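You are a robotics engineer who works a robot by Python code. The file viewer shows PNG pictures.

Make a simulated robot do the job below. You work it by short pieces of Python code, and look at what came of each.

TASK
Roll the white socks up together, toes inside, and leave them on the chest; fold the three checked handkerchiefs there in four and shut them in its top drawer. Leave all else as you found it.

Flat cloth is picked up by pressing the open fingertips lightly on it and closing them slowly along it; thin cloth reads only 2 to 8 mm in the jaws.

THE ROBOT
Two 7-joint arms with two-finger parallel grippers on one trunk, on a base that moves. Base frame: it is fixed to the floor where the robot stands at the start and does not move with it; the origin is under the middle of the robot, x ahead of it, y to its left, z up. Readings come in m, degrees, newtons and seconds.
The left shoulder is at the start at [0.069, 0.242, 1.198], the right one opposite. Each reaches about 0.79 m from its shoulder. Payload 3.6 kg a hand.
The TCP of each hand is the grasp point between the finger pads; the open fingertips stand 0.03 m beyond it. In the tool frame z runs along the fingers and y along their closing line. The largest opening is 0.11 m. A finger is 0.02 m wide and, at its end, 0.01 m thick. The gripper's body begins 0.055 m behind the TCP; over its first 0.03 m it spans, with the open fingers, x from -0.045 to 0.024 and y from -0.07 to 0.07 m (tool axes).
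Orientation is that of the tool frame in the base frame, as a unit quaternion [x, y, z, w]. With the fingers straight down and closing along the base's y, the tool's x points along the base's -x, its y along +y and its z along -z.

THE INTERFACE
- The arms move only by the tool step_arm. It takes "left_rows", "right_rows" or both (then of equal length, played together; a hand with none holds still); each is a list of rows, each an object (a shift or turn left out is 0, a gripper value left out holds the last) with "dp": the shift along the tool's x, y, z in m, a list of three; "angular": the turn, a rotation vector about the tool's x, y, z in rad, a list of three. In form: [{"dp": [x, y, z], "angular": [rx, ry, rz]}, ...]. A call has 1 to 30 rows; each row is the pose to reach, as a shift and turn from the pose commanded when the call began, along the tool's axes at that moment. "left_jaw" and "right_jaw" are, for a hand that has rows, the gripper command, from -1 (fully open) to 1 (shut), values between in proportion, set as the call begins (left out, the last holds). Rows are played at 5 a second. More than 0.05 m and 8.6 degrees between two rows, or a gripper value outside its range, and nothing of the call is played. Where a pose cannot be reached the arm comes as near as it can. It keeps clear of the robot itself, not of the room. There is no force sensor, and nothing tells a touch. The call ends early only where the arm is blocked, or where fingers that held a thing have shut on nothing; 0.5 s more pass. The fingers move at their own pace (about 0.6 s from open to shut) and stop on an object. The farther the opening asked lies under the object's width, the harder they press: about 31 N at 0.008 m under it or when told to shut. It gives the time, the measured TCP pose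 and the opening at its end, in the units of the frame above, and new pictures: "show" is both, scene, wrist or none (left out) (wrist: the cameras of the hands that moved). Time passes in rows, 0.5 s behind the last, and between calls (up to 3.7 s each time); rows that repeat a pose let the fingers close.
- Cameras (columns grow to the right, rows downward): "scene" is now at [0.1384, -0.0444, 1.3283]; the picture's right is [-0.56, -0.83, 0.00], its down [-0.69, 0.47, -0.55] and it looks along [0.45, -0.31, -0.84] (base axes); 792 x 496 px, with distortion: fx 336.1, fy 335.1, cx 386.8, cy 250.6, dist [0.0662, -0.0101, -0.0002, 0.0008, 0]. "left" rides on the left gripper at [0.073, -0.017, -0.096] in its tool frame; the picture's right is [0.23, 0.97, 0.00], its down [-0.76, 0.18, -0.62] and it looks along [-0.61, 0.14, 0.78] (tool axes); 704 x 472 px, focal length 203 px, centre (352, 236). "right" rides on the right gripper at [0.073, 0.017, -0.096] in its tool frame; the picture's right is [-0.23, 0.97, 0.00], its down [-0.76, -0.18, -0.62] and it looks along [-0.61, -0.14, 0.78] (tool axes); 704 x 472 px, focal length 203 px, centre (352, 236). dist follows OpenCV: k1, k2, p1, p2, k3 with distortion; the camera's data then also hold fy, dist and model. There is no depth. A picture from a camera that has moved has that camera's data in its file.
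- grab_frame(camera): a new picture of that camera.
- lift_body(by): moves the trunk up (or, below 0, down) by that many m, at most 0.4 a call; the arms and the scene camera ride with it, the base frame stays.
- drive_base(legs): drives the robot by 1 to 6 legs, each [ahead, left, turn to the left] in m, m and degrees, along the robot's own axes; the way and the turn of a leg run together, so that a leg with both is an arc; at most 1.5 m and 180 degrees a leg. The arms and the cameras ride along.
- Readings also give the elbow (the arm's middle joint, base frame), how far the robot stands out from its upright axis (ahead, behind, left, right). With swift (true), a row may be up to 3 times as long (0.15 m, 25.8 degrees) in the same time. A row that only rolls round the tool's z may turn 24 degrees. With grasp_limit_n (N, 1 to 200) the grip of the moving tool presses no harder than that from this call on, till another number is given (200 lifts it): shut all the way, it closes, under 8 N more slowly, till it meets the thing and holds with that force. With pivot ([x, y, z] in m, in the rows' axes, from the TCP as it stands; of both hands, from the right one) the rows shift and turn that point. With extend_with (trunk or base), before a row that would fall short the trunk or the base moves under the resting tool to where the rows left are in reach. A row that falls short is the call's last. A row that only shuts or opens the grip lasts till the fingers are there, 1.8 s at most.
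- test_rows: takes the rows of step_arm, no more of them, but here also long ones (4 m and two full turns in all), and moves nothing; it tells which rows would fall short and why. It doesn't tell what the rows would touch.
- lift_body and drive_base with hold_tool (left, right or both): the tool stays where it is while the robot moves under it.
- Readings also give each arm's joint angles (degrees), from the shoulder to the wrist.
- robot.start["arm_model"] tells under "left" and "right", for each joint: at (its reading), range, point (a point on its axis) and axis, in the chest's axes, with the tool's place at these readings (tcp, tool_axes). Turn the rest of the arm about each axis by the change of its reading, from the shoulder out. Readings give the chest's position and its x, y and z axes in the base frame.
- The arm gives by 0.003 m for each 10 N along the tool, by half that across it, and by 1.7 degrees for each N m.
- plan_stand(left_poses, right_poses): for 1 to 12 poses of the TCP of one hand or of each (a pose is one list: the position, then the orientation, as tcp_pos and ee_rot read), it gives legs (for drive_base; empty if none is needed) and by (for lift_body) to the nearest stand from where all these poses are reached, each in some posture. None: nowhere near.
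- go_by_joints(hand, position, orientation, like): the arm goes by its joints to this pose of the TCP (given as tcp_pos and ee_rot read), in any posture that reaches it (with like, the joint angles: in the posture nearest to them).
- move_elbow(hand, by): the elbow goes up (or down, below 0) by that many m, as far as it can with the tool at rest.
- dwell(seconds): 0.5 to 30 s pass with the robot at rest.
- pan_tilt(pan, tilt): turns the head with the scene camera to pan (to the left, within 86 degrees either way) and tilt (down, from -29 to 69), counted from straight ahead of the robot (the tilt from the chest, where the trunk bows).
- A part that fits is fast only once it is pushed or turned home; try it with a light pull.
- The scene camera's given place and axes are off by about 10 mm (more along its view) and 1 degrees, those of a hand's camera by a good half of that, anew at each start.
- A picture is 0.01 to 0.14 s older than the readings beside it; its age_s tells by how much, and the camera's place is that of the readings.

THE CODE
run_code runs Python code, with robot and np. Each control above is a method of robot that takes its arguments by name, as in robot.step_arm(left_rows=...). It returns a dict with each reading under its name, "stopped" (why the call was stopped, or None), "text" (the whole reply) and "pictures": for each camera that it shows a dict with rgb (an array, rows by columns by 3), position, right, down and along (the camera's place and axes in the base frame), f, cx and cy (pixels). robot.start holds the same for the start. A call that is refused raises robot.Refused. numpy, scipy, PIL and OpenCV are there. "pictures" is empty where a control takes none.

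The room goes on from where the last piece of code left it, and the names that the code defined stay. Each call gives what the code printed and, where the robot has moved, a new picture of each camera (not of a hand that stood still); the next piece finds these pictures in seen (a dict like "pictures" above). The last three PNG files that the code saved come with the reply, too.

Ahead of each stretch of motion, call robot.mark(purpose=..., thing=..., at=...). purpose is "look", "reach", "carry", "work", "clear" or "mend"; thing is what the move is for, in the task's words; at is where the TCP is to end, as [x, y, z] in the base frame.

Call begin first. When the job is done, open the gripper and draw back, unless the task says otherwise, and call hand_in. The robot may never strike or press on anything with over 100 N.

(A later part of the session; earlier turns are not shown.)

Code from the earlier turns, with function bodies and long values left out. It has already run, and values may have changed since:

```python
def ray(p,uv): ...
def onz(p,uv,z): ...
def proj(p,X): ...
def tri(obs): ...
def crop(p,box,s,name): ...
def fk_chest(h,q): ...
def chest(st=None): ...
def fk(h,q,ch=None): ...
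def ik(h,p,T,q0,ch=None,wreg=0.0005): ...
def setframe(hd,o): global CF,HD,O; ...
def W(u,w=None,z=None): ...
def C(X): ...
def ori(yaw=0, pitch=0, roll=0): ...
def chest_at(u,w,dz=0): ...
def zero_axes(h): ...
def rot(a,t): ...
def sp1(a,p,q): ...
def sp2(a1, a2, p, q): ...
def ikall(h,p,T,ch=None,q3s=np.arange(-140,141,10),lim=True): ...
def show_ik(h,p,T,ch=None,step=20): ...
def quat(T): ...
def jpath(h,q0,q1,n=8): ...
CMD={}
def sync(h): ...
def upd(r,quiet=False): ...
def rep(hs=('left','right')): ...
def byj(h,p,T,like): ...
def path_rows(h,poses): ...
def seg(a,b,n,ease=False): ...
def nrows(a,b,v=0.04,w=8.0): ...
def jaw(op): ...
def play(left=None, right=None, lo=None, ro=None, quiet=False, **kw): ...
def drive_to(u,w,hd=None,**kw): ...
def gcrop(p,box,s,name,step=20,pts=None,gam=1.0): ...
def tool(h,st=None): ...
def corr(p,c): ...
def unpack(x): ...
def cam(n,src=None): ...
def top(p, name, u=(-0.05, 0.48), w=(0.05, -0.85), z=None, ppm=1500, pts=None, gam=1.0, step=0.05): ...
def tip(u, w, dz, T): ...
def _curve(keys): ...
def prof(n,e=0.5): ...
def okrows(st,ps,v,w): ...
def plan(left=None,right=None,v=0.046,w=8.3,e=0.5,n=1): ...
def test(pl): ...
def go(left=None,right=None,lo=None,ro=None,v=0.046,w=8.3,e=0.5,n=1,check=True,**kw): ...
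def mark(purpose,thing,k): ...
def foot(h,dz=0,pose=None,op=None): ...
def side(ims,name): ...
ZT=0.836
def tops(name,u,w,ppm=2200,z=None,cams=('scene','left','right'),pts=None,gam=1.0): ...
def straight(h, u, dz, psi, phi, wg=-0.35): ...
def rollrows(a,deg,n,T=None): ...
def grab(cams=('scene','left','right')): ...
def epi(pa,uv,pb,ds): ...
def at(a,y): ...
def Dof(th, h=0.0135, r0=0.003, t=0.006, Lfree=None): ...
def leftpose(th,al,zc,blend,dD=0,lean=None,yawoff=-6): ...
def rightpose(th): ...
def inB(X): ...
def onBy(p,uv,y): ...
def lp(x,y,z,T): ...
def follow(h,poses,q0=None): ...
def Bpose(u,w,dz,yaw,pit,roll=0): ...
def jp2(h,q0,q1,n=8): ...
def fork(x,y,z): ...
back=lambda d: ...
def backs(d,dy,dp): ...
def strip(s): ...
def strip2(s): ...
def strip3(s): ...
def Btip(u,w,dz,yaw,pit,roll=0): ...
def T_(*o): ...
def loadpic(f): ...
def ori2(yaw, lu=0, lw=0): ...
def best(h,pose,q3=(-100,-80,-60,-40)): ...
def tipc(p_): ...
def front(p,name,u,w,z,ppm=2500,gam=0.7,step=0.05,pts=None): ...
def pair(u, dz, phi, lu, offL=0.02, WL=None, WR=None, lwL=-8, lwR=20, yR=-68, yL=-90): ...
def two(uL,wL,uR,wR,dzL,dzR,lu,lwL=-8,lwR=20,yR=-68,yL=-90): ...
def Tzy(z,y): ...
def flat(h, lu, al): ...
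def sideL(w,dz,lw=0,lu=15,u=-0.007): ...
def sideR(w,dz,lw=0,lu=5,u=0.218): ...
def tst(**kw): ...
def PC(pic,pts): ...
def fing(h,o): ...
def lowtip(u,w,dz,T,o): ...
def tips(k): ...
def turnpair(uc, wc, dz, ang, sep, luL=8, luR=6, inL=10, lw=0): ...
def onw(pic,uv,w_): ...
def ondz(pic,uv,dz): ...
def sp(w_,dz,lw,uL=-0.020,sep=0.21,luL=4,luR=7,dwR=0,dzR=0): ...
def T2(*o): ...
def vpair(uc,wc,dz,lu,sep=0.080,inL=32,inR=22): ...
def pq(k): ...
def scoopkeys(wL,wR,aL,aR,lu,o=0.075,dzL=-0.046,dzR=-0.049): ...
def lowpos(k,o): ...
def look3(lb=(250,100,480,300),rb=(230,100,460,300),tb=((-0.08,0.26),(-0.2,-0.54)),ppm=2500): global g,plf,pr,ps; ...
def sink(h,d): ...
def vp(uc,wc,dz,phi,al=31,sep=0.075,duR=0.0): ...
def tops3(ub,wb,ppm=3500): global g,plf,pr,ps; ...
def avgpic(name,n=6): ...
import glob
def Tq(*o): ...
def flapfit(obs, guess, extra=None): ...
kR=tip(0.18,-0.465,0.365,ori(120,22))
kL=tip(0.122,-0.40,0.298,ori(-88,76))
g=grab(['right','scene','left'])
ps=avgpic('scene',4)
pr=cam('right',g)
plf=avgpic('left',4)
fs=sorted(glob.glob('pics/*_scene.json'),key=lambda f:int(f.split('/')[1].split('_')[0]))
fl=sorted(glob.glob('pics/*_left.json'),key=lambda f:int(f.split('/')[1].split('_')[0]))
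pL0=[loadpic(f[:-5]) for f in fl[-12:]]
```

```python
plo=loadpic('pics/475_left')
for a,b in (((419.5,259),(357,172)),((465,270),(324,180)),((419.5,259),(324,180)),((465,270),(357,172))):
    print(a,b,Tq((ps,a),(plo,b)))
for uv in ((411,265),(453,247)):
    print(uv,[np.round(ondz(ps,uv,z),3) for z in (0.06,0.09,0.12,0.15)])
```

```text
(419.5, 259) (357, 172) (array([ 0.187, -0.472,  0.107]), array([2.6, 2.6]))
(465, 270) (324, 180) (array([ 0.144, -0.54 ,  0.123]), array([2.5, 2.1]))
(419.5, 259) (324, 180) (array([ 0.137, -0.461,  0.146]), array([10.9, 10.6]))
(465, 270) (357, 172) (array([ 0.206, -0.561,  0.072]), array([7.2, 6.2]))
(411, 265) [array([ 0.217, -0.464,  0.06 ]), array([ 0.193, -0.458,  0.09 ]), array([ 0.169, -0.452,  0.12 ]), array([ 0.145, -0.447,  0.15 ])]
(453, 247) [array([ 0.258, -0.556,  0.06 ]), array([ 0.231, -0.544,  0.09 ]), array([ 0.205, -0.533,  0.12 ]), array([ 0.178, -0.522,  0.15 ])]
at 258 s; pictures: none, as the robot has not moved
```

```python
kR=tip(0.21,-0.47,0.46,ori(13,12))
kL=tip(0.135,-0.375,0.222,ori(-90,100))
mark('reach','yellow handkerchief',tip(0.14,-0.48,0.23,ori(-90,103)))
print(best('left',kL),best('right',kR))
go(left=[kL],right=[kR],v=0.03,w=7.5)
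def airlook(sb,lb,rb=None,ss=5,ls=4):
    global g,ps,pr,plf
    ps=avgpic('scene',4); plf=avgpic('left',3); pr=avgpic('right',3)
    gcrop(ps,sb,ss,'s.png',gam=0.7,step=10)
    if lb: gcrop(plf,lb,ls,'l.png',gam=0.7,step=20)
    if rb: gcrop(pr,rb,ls,'r.png',gam=0.75,step=20)
airlook((370,90,530,290),(240,60,500,300))
```

```text
[[72, 35, -100, 85, -142, -56, -121], [59, 35, -80, 85, -165, -53, -107], [46, 31, -60, 85, 172, -56, -89], [35, 23, -40, 85, 152, -65, -72]] [[130, 20, -100, 70, 151, -115, 75], [119, 20, -80, 70, 147, -133, 88], [108, 16, -60, 70, 152, -159, 109]]
left err [ 0.0001  0.0013 -0.0003] deg 0.1
right err [-0.0004  0.0009 -0.0001] deg 0.4
left C [ 0.1351 -0.3441  1.0525] z [-0.   -0.98  0.17] y [ 1. -0. -0.] open 0.0342 q [ 33  21 -36  85 148 -68 -68]
right C [ 0.2035 -0.4705  1.3252] z [ 0.21  0.04 -0.98] y [-0.22  0.97 -0.  ] open 0.0021 q [ 137   18 -112   70  156 -106   68]
t 262.8 chest [0.1316, -0.3167, 1.2604]
at 263 s; pictures: scene, right, left, s.png, l.png
```

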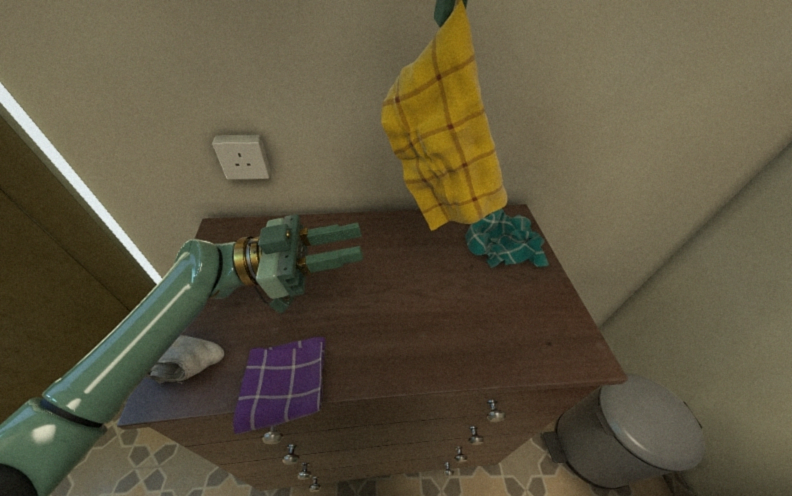

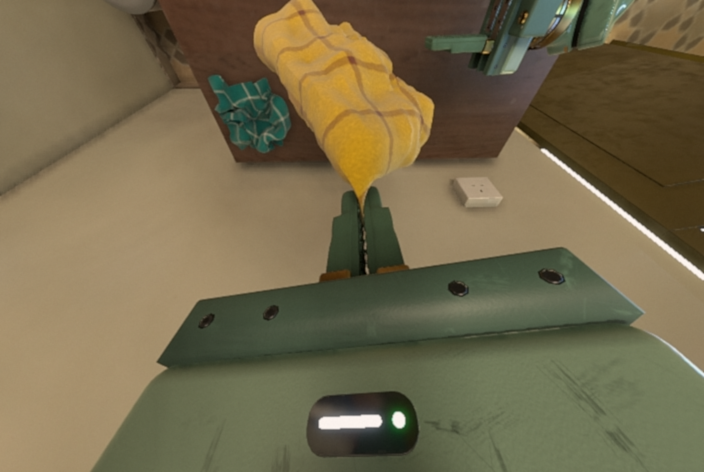

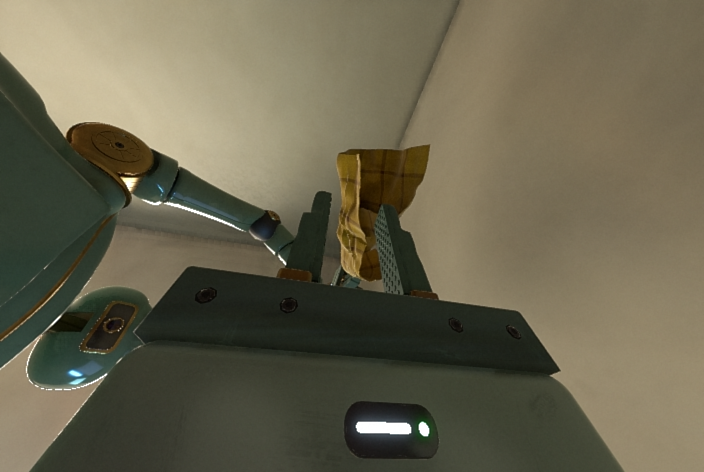

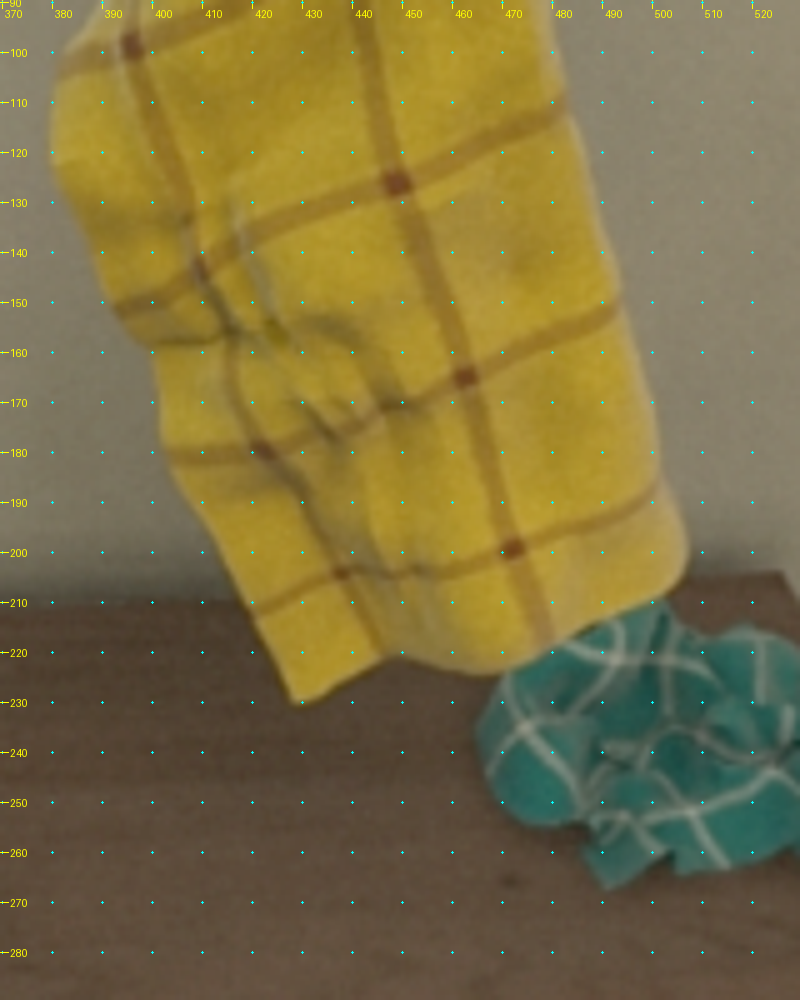

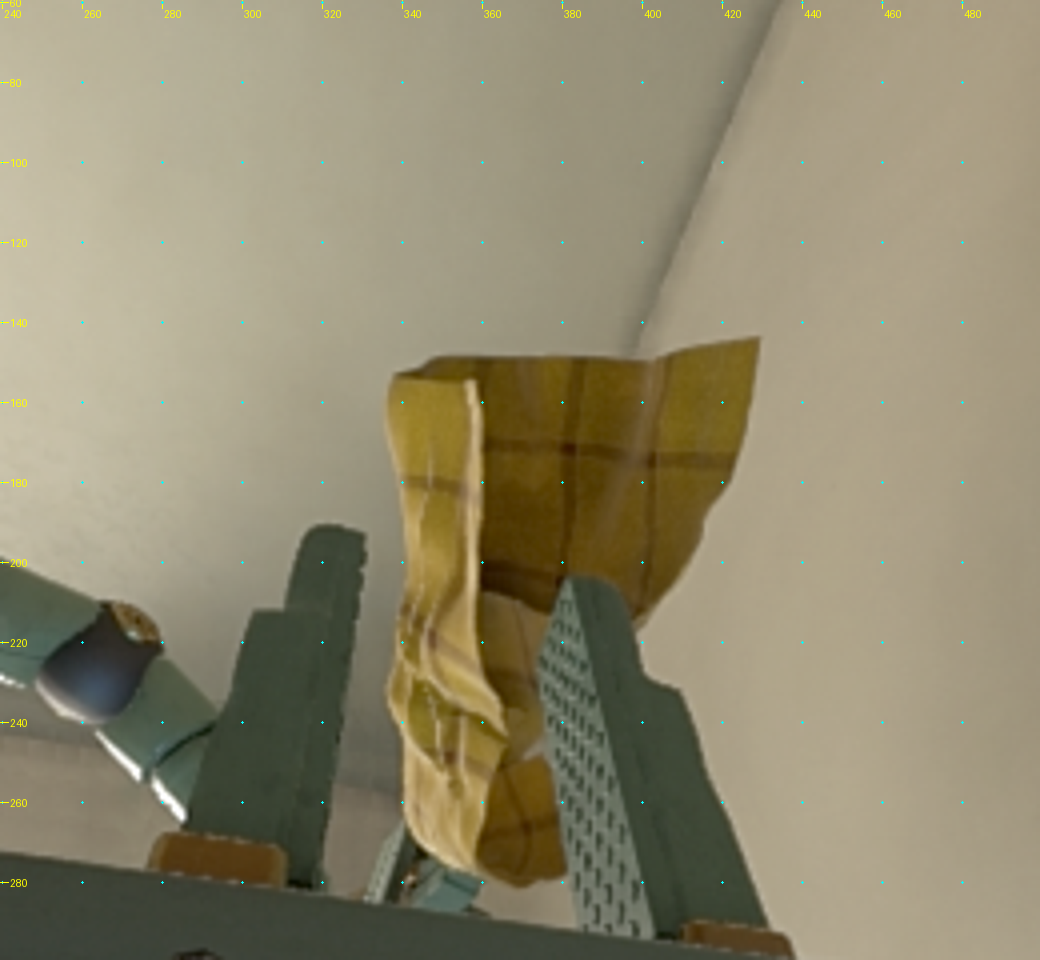

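```python
print('corner',Tq((ps,(429,230.5)),(plf,(358,154.5))))
print('side end',Tq((ps,(420,212)),(plf,(359,183))))
print('cross',Tq((ps,(438,204)),(plf,(347.5,181))))
print('bottom end',Tq((ps,(446,220.5)),(plf,(347,154))))
print('cross2',Tq((ps,(422,179.5)),(plf,(347.5,219))))
print('side end2',Tq((ps,(403.5,181)),(plf,(358,227))))
print(tips(tool('left')),tips(tool('right')))
for f in (tool('left'),):
    p,T=f
    for y in (0.017,-0.017): 
        X=p+T@np.array([0.01,y,0.03]); print(np.round(np.ravel(proj(ps,X)),1), np.round(np.ravel(proj(ps,p+T@np.array([-0.01,y,0.03]))),1))
gcrop(ps,(290,205,450,290),7,'s.png',gam=0.7,step=10)
```

```text
corner (array([ 0.139, -0.466,  0.228]), array([1.7, 2.4]))
side end (array([ 0.148, -0.454,  0.255]), array([2.9, 3.6]))
cross (array([ 0.139, -0.475,  0.272]), array([5.1, 5.6]))
bottom end (array([ 0.133, -0.489,  0.246]), array([5.6, 6.8]))
cross2 (array([ 0.146, -0.451,  0.31 ]), array([3.4, 3.3]))
side end2 (array([ 0.158, -0.43 ,  0.3  ]), array([3.3, 3.5]))
[ 0.1351 -0.3737  0.2217] [ 0.2098 -0.4692  0.4599]
[364.8 237.1] [361.9 227.4]
[366.  254.7] [363.  245.1]
at 263 s; pictures: s.png
```

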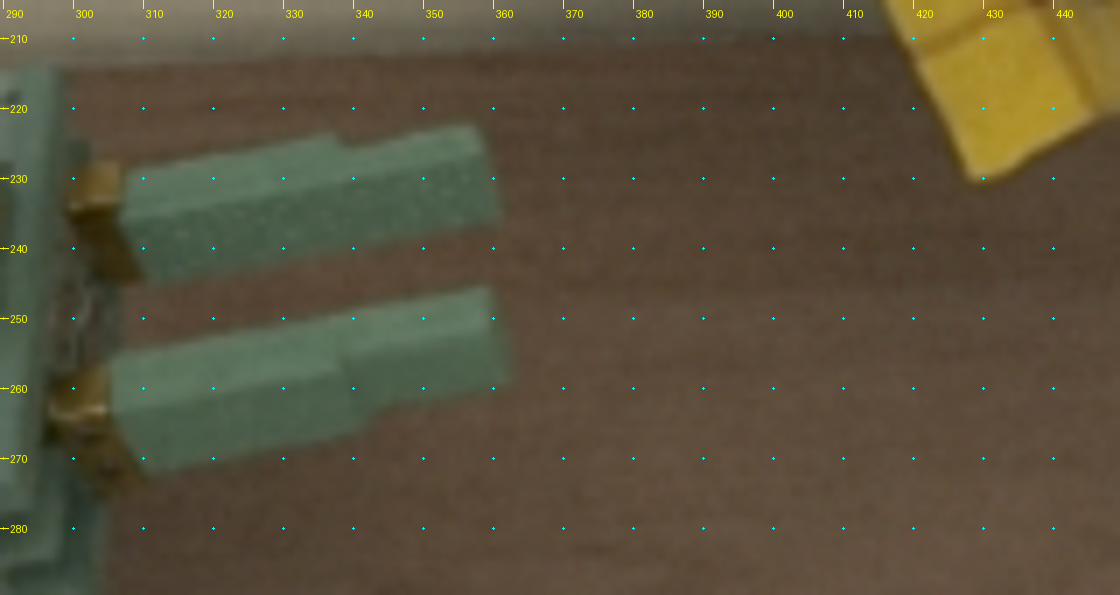

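```python
Tg=ori(-100,108)
k1=tip(0.142,-0.435,0.229,ori(-97,105)); k2=tip(0.137,-0.485,0.245,Tg)
mark('reach','yellow handkerchief',k2)
go(left=[k1,k2],lo=0.04,v=0.022)
airlook((370,170,490,280),(280,130,440,290),ss=8,ls=6)
```

```text
left err [0.0001 0.0002 0.0002] deg 0.3
left C [ 0.142  -0.4567  1.0719] z [-0.16 -0.94  0.31] y [ 0.99 -0.17 -0.  ] open 0.0402 q [ 40  -3 -31  64 146 -83 -67]
t 265.1 chest [0.1315, -0.317, 1.2605]
at 265 s; pictures: scene, left, s.png, l.png
```

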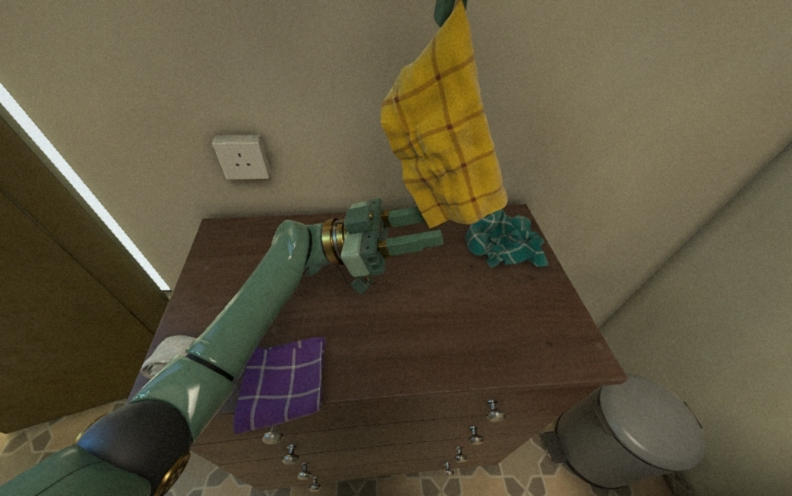

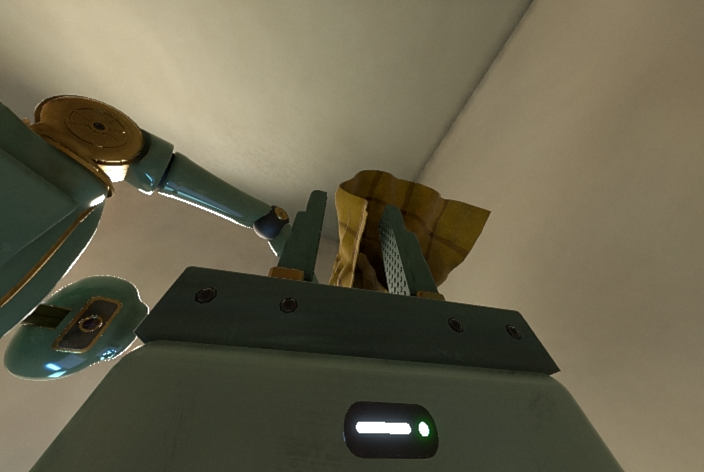

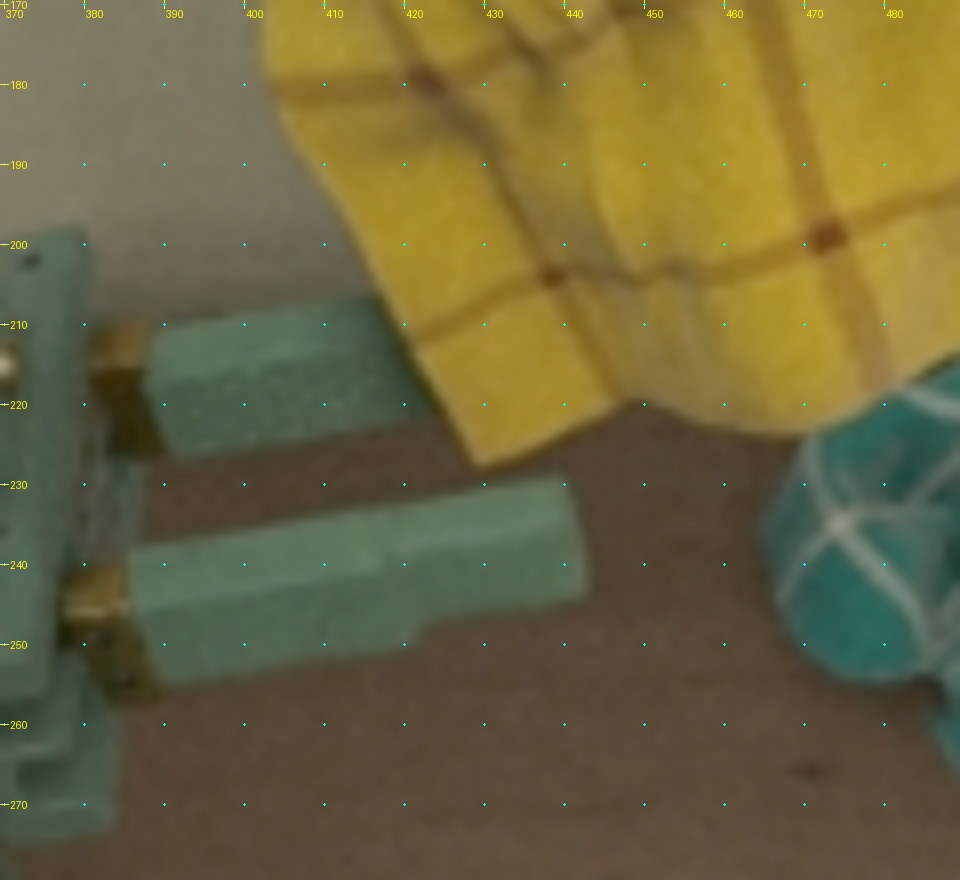

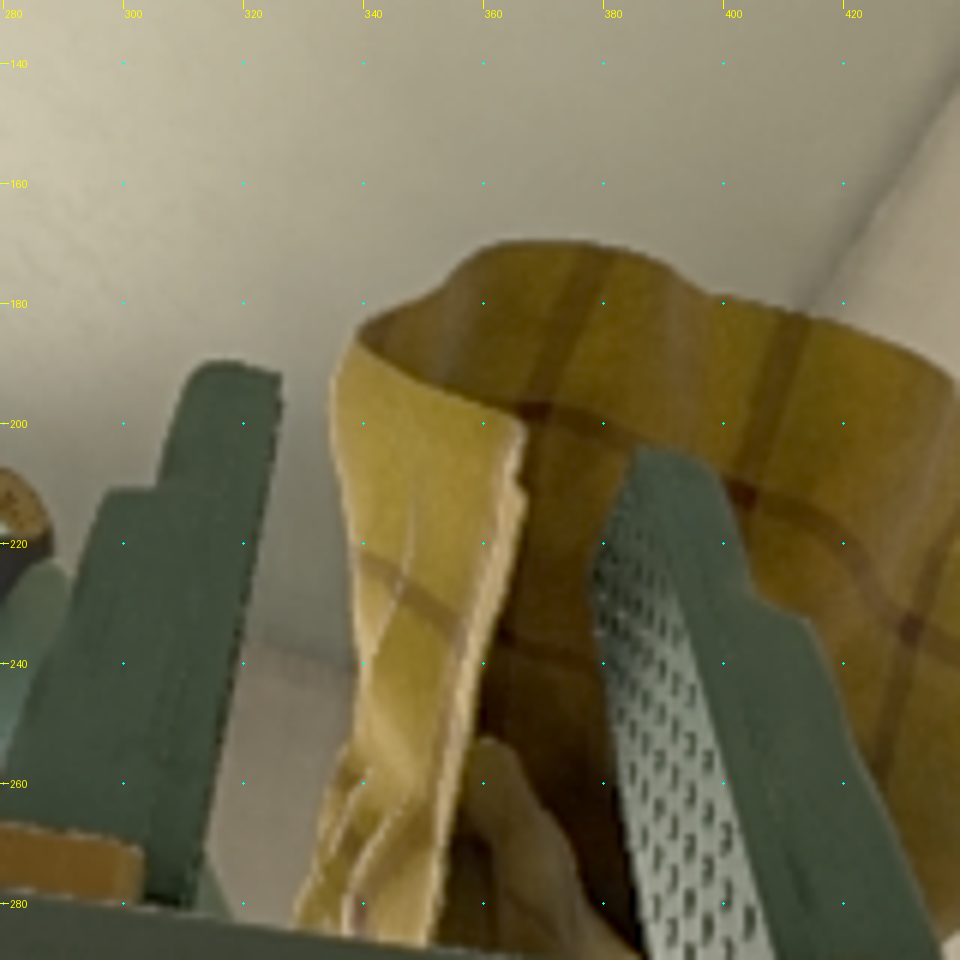

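```python
def intool(h,pic_s,uv_s,pic_h,uv_h,bias=(0,0)):
    X,res=Tq((pic_s,(uv_s[0]-bias[0],uv_s[1]-bias[1])),(pic_h,uv_h))
    p,T=tool(h); return np.round(T.T@(W(X[0],X[1],X[2]+ZT)-p)-np.array([0,0,0.03]),4),res
p,T=tool('left')
for x,y in ((-0.01,-0.02),(-0.01,-0.03),(0.01,-0.03)): print((x,y),np.round(np.ravel(proj(ps,p+T@np.array([x,y,0.03]))),1))
print(intool('left',ps,(429.5,227.5),plf,(366,200),(-3,0)))
print(intool('left',ps,(420.5,212),plf,(360,237),(-3,0)))
print(intool('left',ps,(446,220),plf,(350,193),(-3,0)))
```

```text
(-0.01, -0.02) [443.9 229. ]
(-0.01, -0.03) [444.1 234.4]
(0.01, -0.03) [446.6 244.8]
(array([ 0.0135,  0.0059, -0.017 ]), array([2.9, 6.8]))
(array([-0.0133,  0.0097, -0.0219]), array([4.4, 8.9]))
(array([ 0.002 , -0.0006,  0.0092]), array([4.7, 8.8]))
at 265 s; pictures: none, as the robot has not moved
```

```python
p,T=CMD['left']; k=(p+T@np.array([0.004,0.002,0.003]),T)
play([k,k,k],None,lo=0.0,grasp_limit_n=25)
L=[tip(0.145,-0.44,0.33,ori(-95,68)),tip(0.16,-0.40,0.42,ori(-85,28))]
Rr=[tip(0.20,-0.615,0.41,ori(50,28)),tip(0.165,-0.585,0.275,ori(85,50))]
pl=plan(left=L,right=Rr,v=0.035); t=test(pl); print(len(pl['left']),t)
print([round(float(np.linalg.norm(tips(a)-tips(b))),3) for a,b in zip(pl['left'],pl['right'])])
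for a in L: print(best('left',a))
```

```text
left err [-0.0002  0.0017 -0.0009] deg 0.3
left C [ 0.143  -0.4596  1.068 ] z [-0.16 -0.94  0.31] y [ 0.99 -0.17  0.  ] open 0.002 q [ 40  -4 -31  62 146 -84 -68]
t 266.3 chest [0.1316, -0.3169, 1.2605]
13 every row is in reach
[0.22, 0.21, 0.204, 0.202, 0.204, 0.203, 0.196, 0.191, 0.192, 0.2, 0.211, 0.224, 0.235]
[[101, 28, -100, 91, 166, -40, -59], [87, 28, -80, 91, 143, -49, -39], [73, 23, -60, 91, 128, -64, -25], [61, 13, -40, 91, 118, -84, -14]]
[[125, 15, -100, 77, 155, -83, -2], [113, 15, -80, 77, 143, -97, 11], [100, 11, -60, 77, 135, -116, 23], [90, 2, -40, 77, 133, -141, 38]]
at 266 s; pictures: scene, left
```

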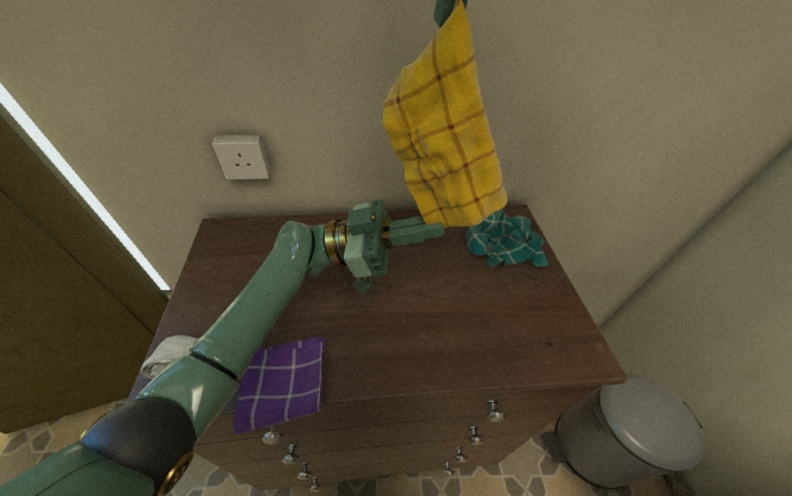

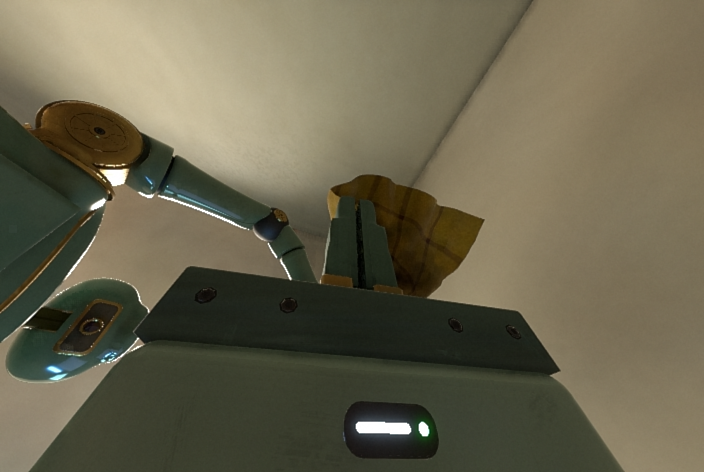

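```python
mark('work','yellow handkerchief',L[-1])
play(pl['left'],pl['right'])
airlook((340,40,580,320),None,(230,20,500,280),ss=4,ls=4)
```

```text
left err [-0.0003  0.0008 -0.0016] deg 0.2
right err [-0.0007  0.0023  0.0002] deg 0.5
left C [ 0.1585 -0.3852  1.2809] z [ 0.04 -0.47 -0.88] y [ 1.    0.09 -0.  ] open 0.0017 q [ 105   13  -68   77  138 -108   18]
right C [ 0.1623 -0.6056  1.1305] z [ 0.07  0.77 -0.64] y [-1.    0.09  0.  ] open 0.0022 q [ 92  64 -87  93 155 -76 -45]
t 269.6 chest [0.1315, -0.3166, 1.2618]
at 270 s; pictures: scene, right, left, s.png, r.png
```

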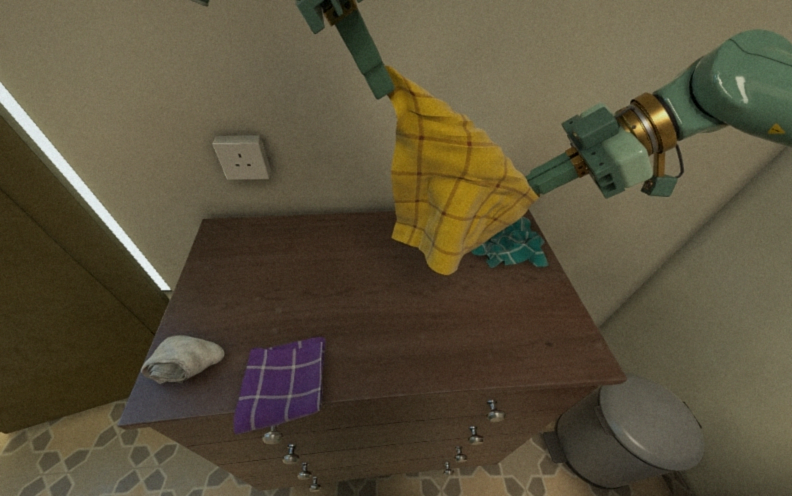

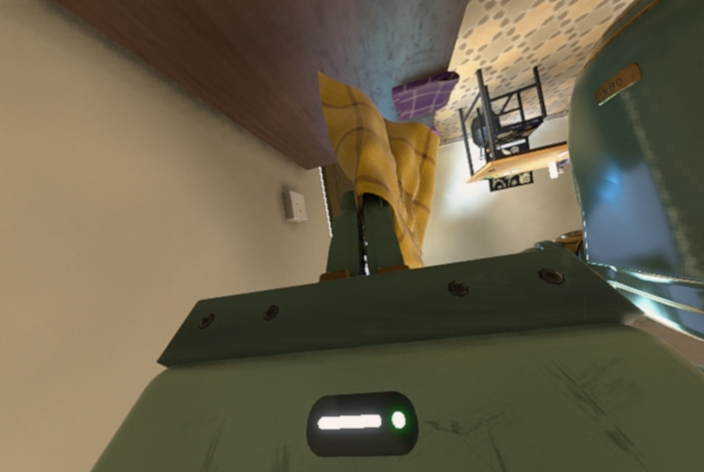

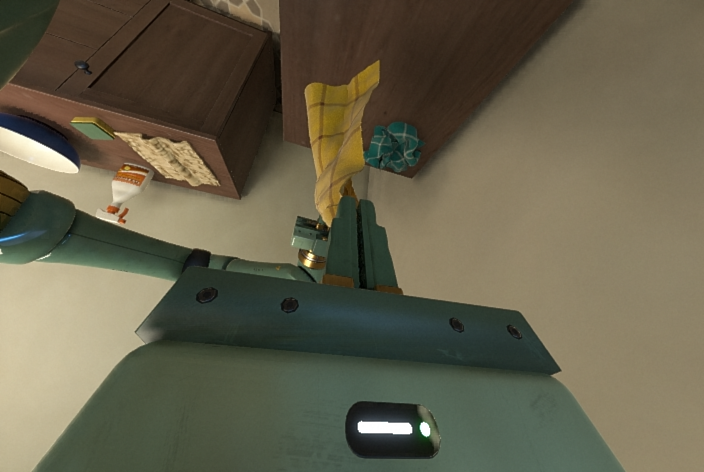

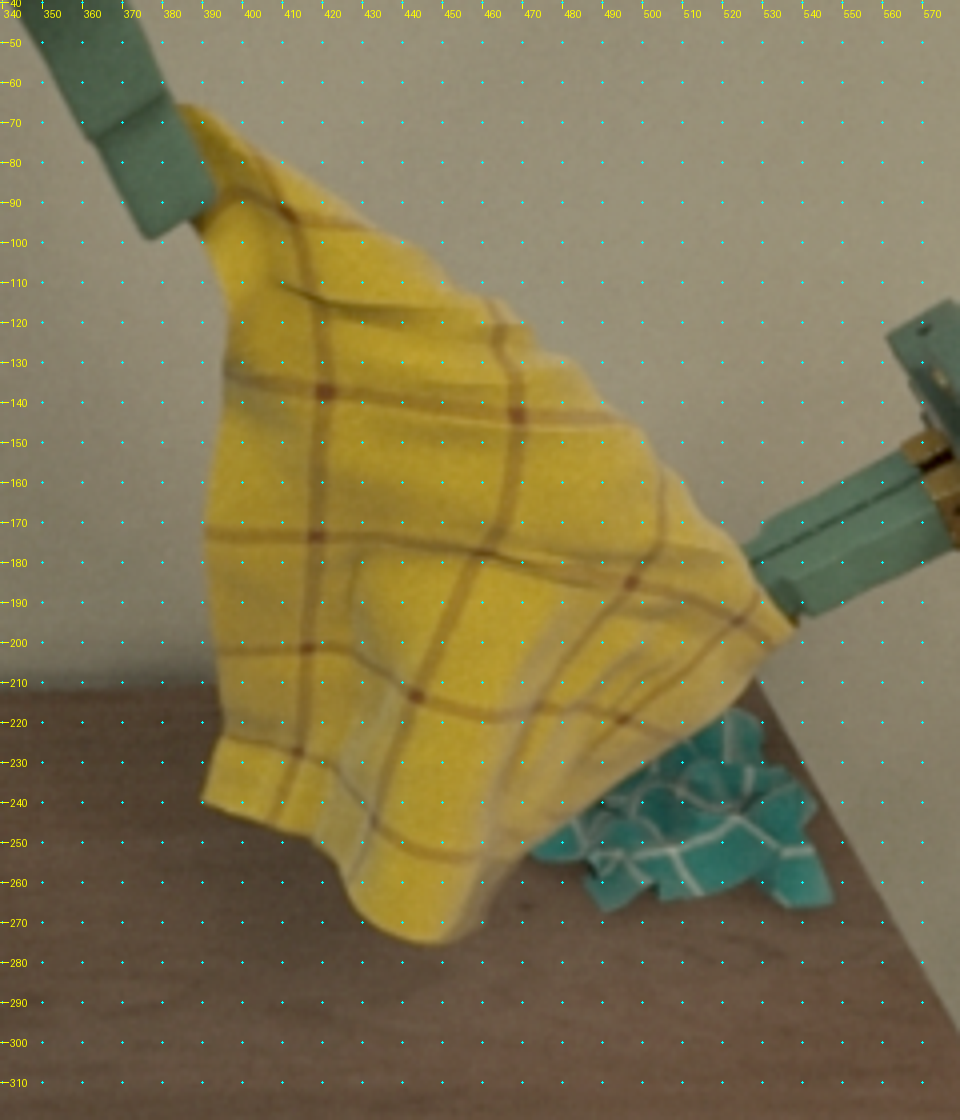

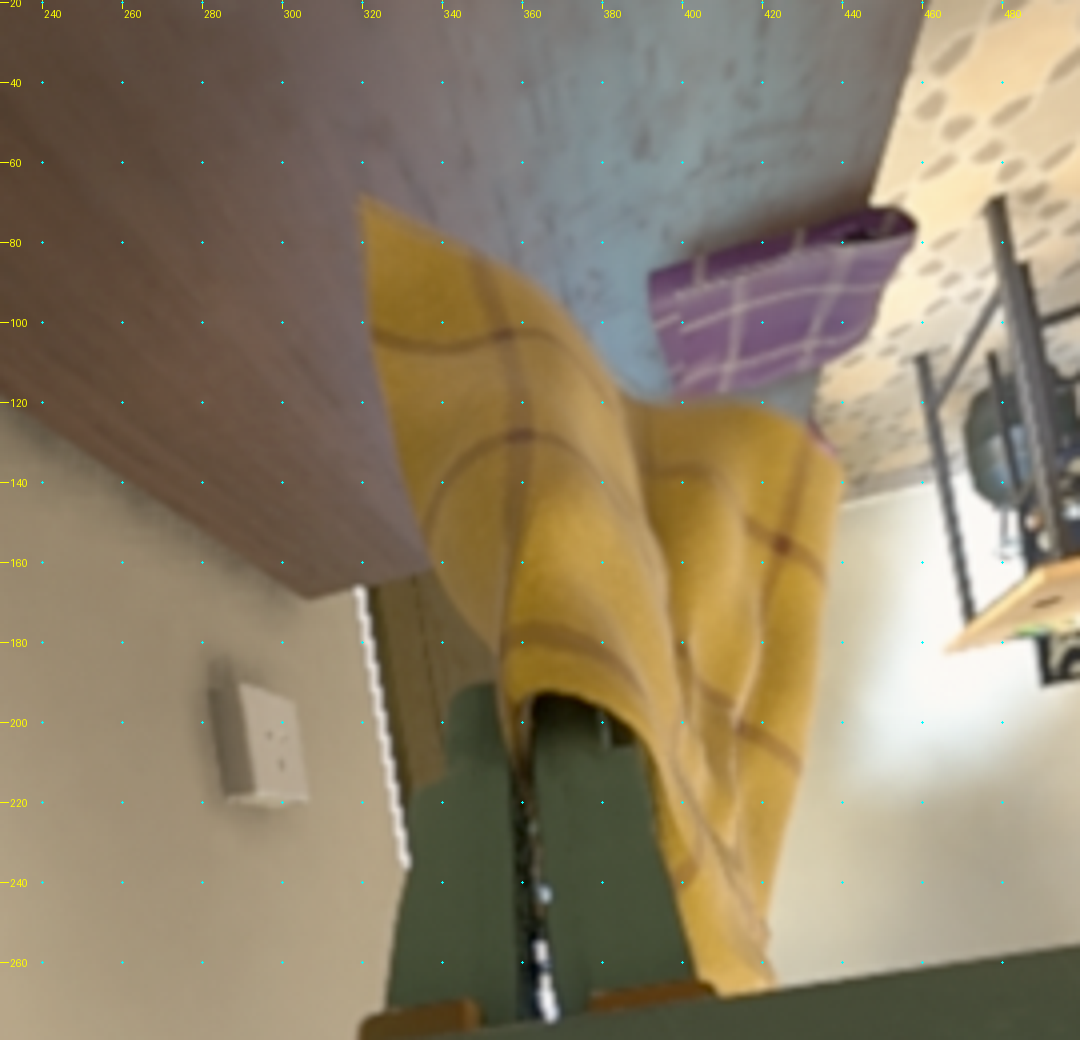

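```python
k0=CMD['right']; k1=tip(0.16,-0.615,0.275,ori(85,58)); k2=tip(0.15,-0.58,0.195,ori(85,70))
mark('reach','yellow handkerchief',tip(0.16,-0.44,0.18,ori(85,76)))
pl=plan(right=[k1,k2],v=0.025); rr=[k0]+pl['right']; print(len(rr),test({'right':rr}))
play(None,rr,ro=0.04)
airlook((330,50,490,300),(260,20,480,260),(230,60,500,300),ss=4,ls=4)
```

```text
9 every row is in reach
right err [-0.0004  0.0002 -0.0004] deg 0.2
right C [ 0.1471 -0.6079  1.0409] z [ 0.08  0.94 -0.35] y [-1.    0.09  0.  ] open 0.0402 q [ 50  61 -54  86 162 -75 -66]
t 272.7 chest [0.1315, -0.3169, 1.2613]
at 273 s; pictures: scene, right, s.png, l.png, r.png
```

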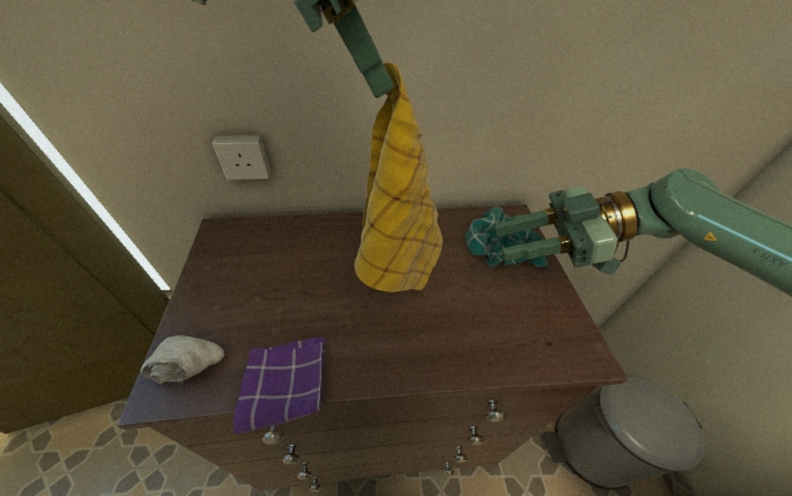

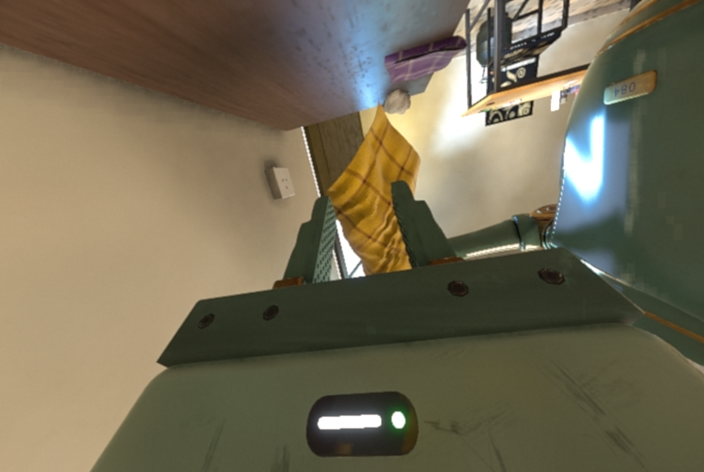

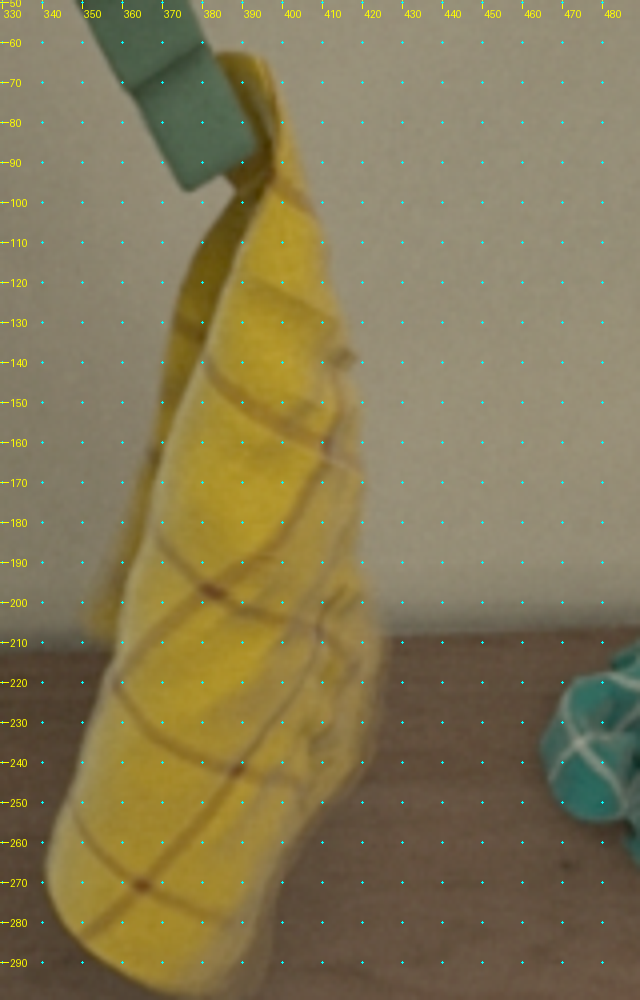

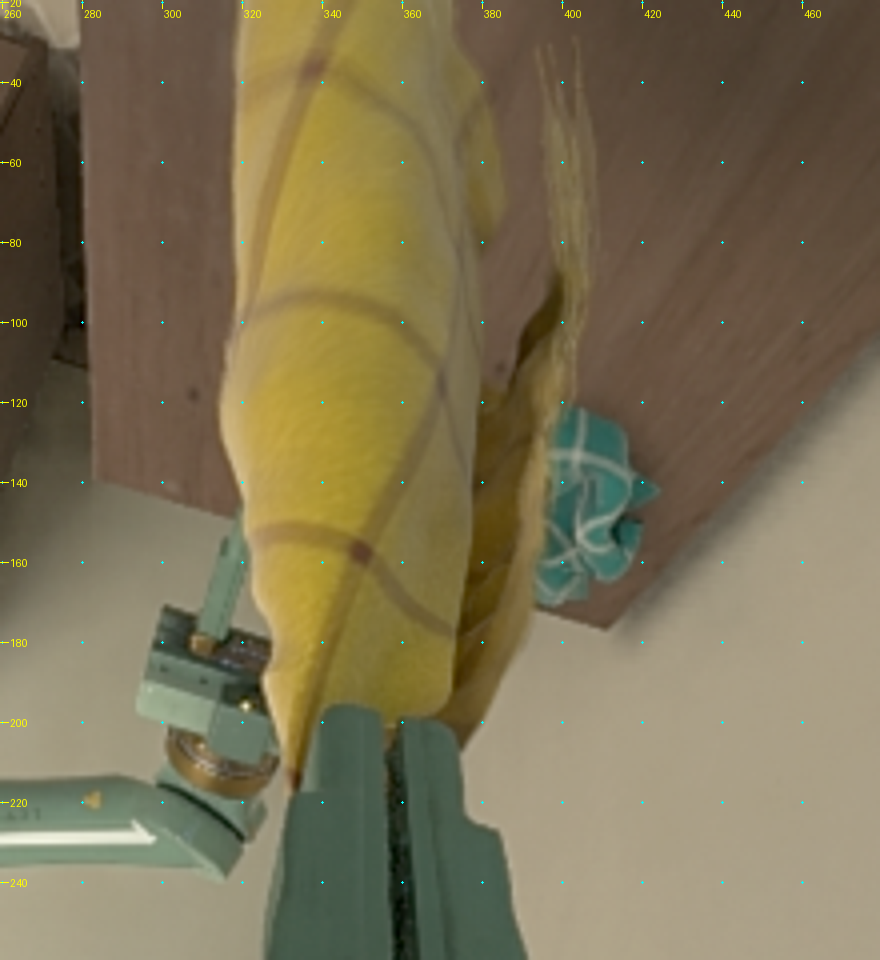

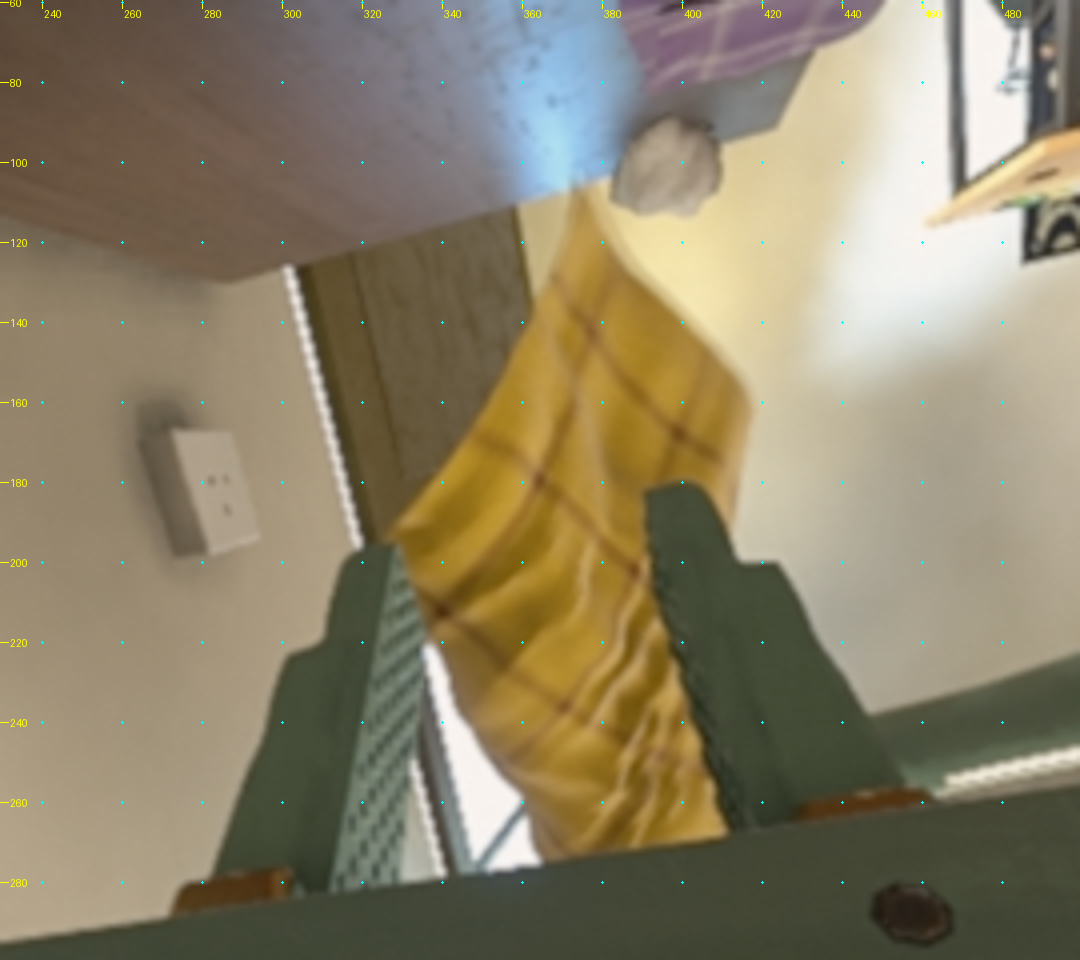

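```python
airlook((330,50,490,310),(260,0,480,240),(230,60,500,300),ss=4,ls=4)
for yw,pt in ((-170,-25),(-180,-30),(-190,-20),(-210,-10)):
    k=tip(0.16,-0.42,0.42,ori(yw,pt)); print(yw,pt,best('left',k)[:2],tst(left=[k],v=0.04,w=8)[:150])
```

```text
-170 -25 [[132, -4, -100, 74, 137, -105, -61], [117, -4, -80, 74, 130, -129, -47]] every row is in reach
-180 -30 [[133, 0, -100, 83, 128, -97, -69], [116, 0, -80, 83, 122, -122, -56]] every row is in reach
-190 -20 [[131, 0, -100, 75, 139, -98, -87], [117, 0, -80, 75, 131, -120, -74]] every row is in reach
-210 -10 [[129, -2, -100, 63, 153, -106, -113], [117, -2, -80, 63, 143, -124, -99]] every row is in reach
at 278 s; pictures: scene, s.png, l.png, r.png
```

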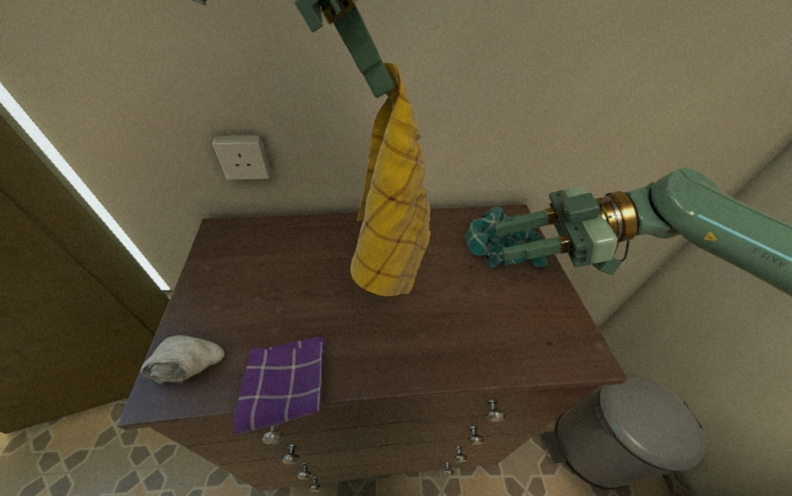

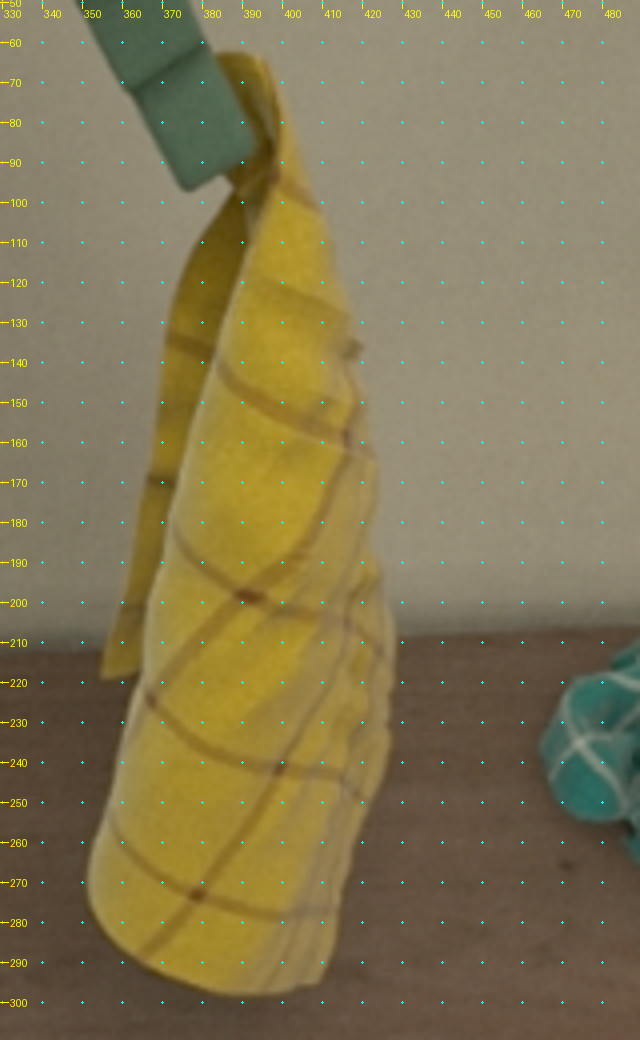

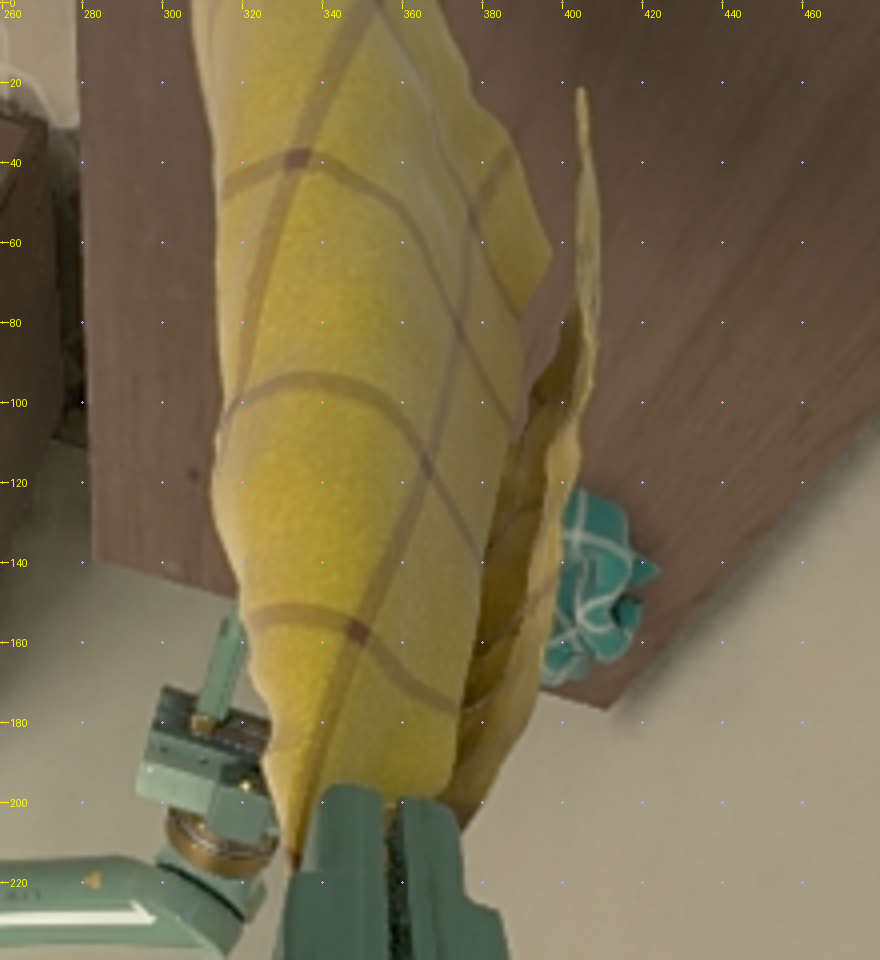

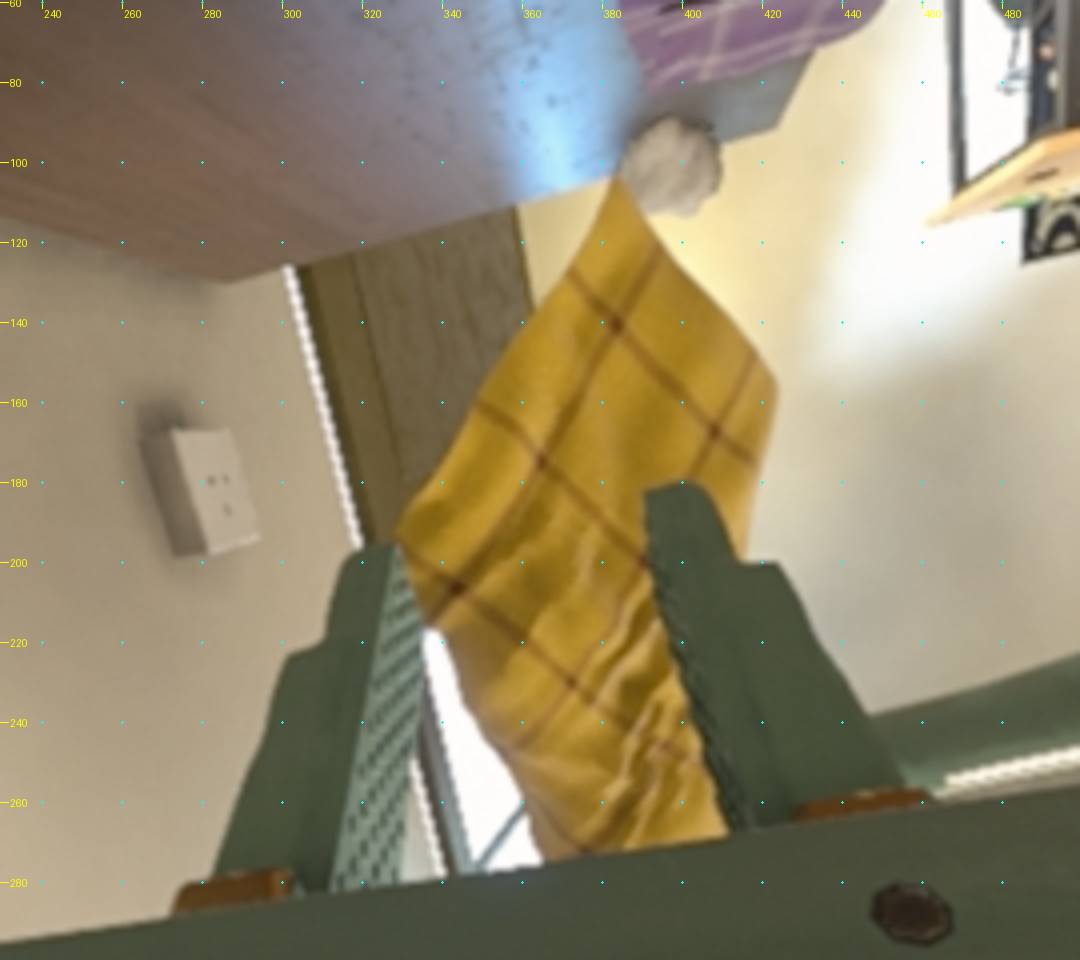

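```python
k=tip(0.15,-0.42,0.42,ori(-215,-20))
mark('work','yellow handkerchief',k)
go(left=[tip(0.155,-0.41,0.42,ori(-150,0)),k],v=0.04,w=8.3,e=1.0)
```

```text
left err [ 0.0001  0.0012 -0.0002] deg 0.1
left C [ 0.1417 -0.4129  1.284 ] z [ 0.28 -0.2  -0.94] y [-0.57 -0.82  0.  ] open 0.0017 q [ 100    0  -57   81  129 -140  -86]
t 282.8 chest [0.1318, -0.317, 1.2598]
at 283 s; pictures: scene, left
```

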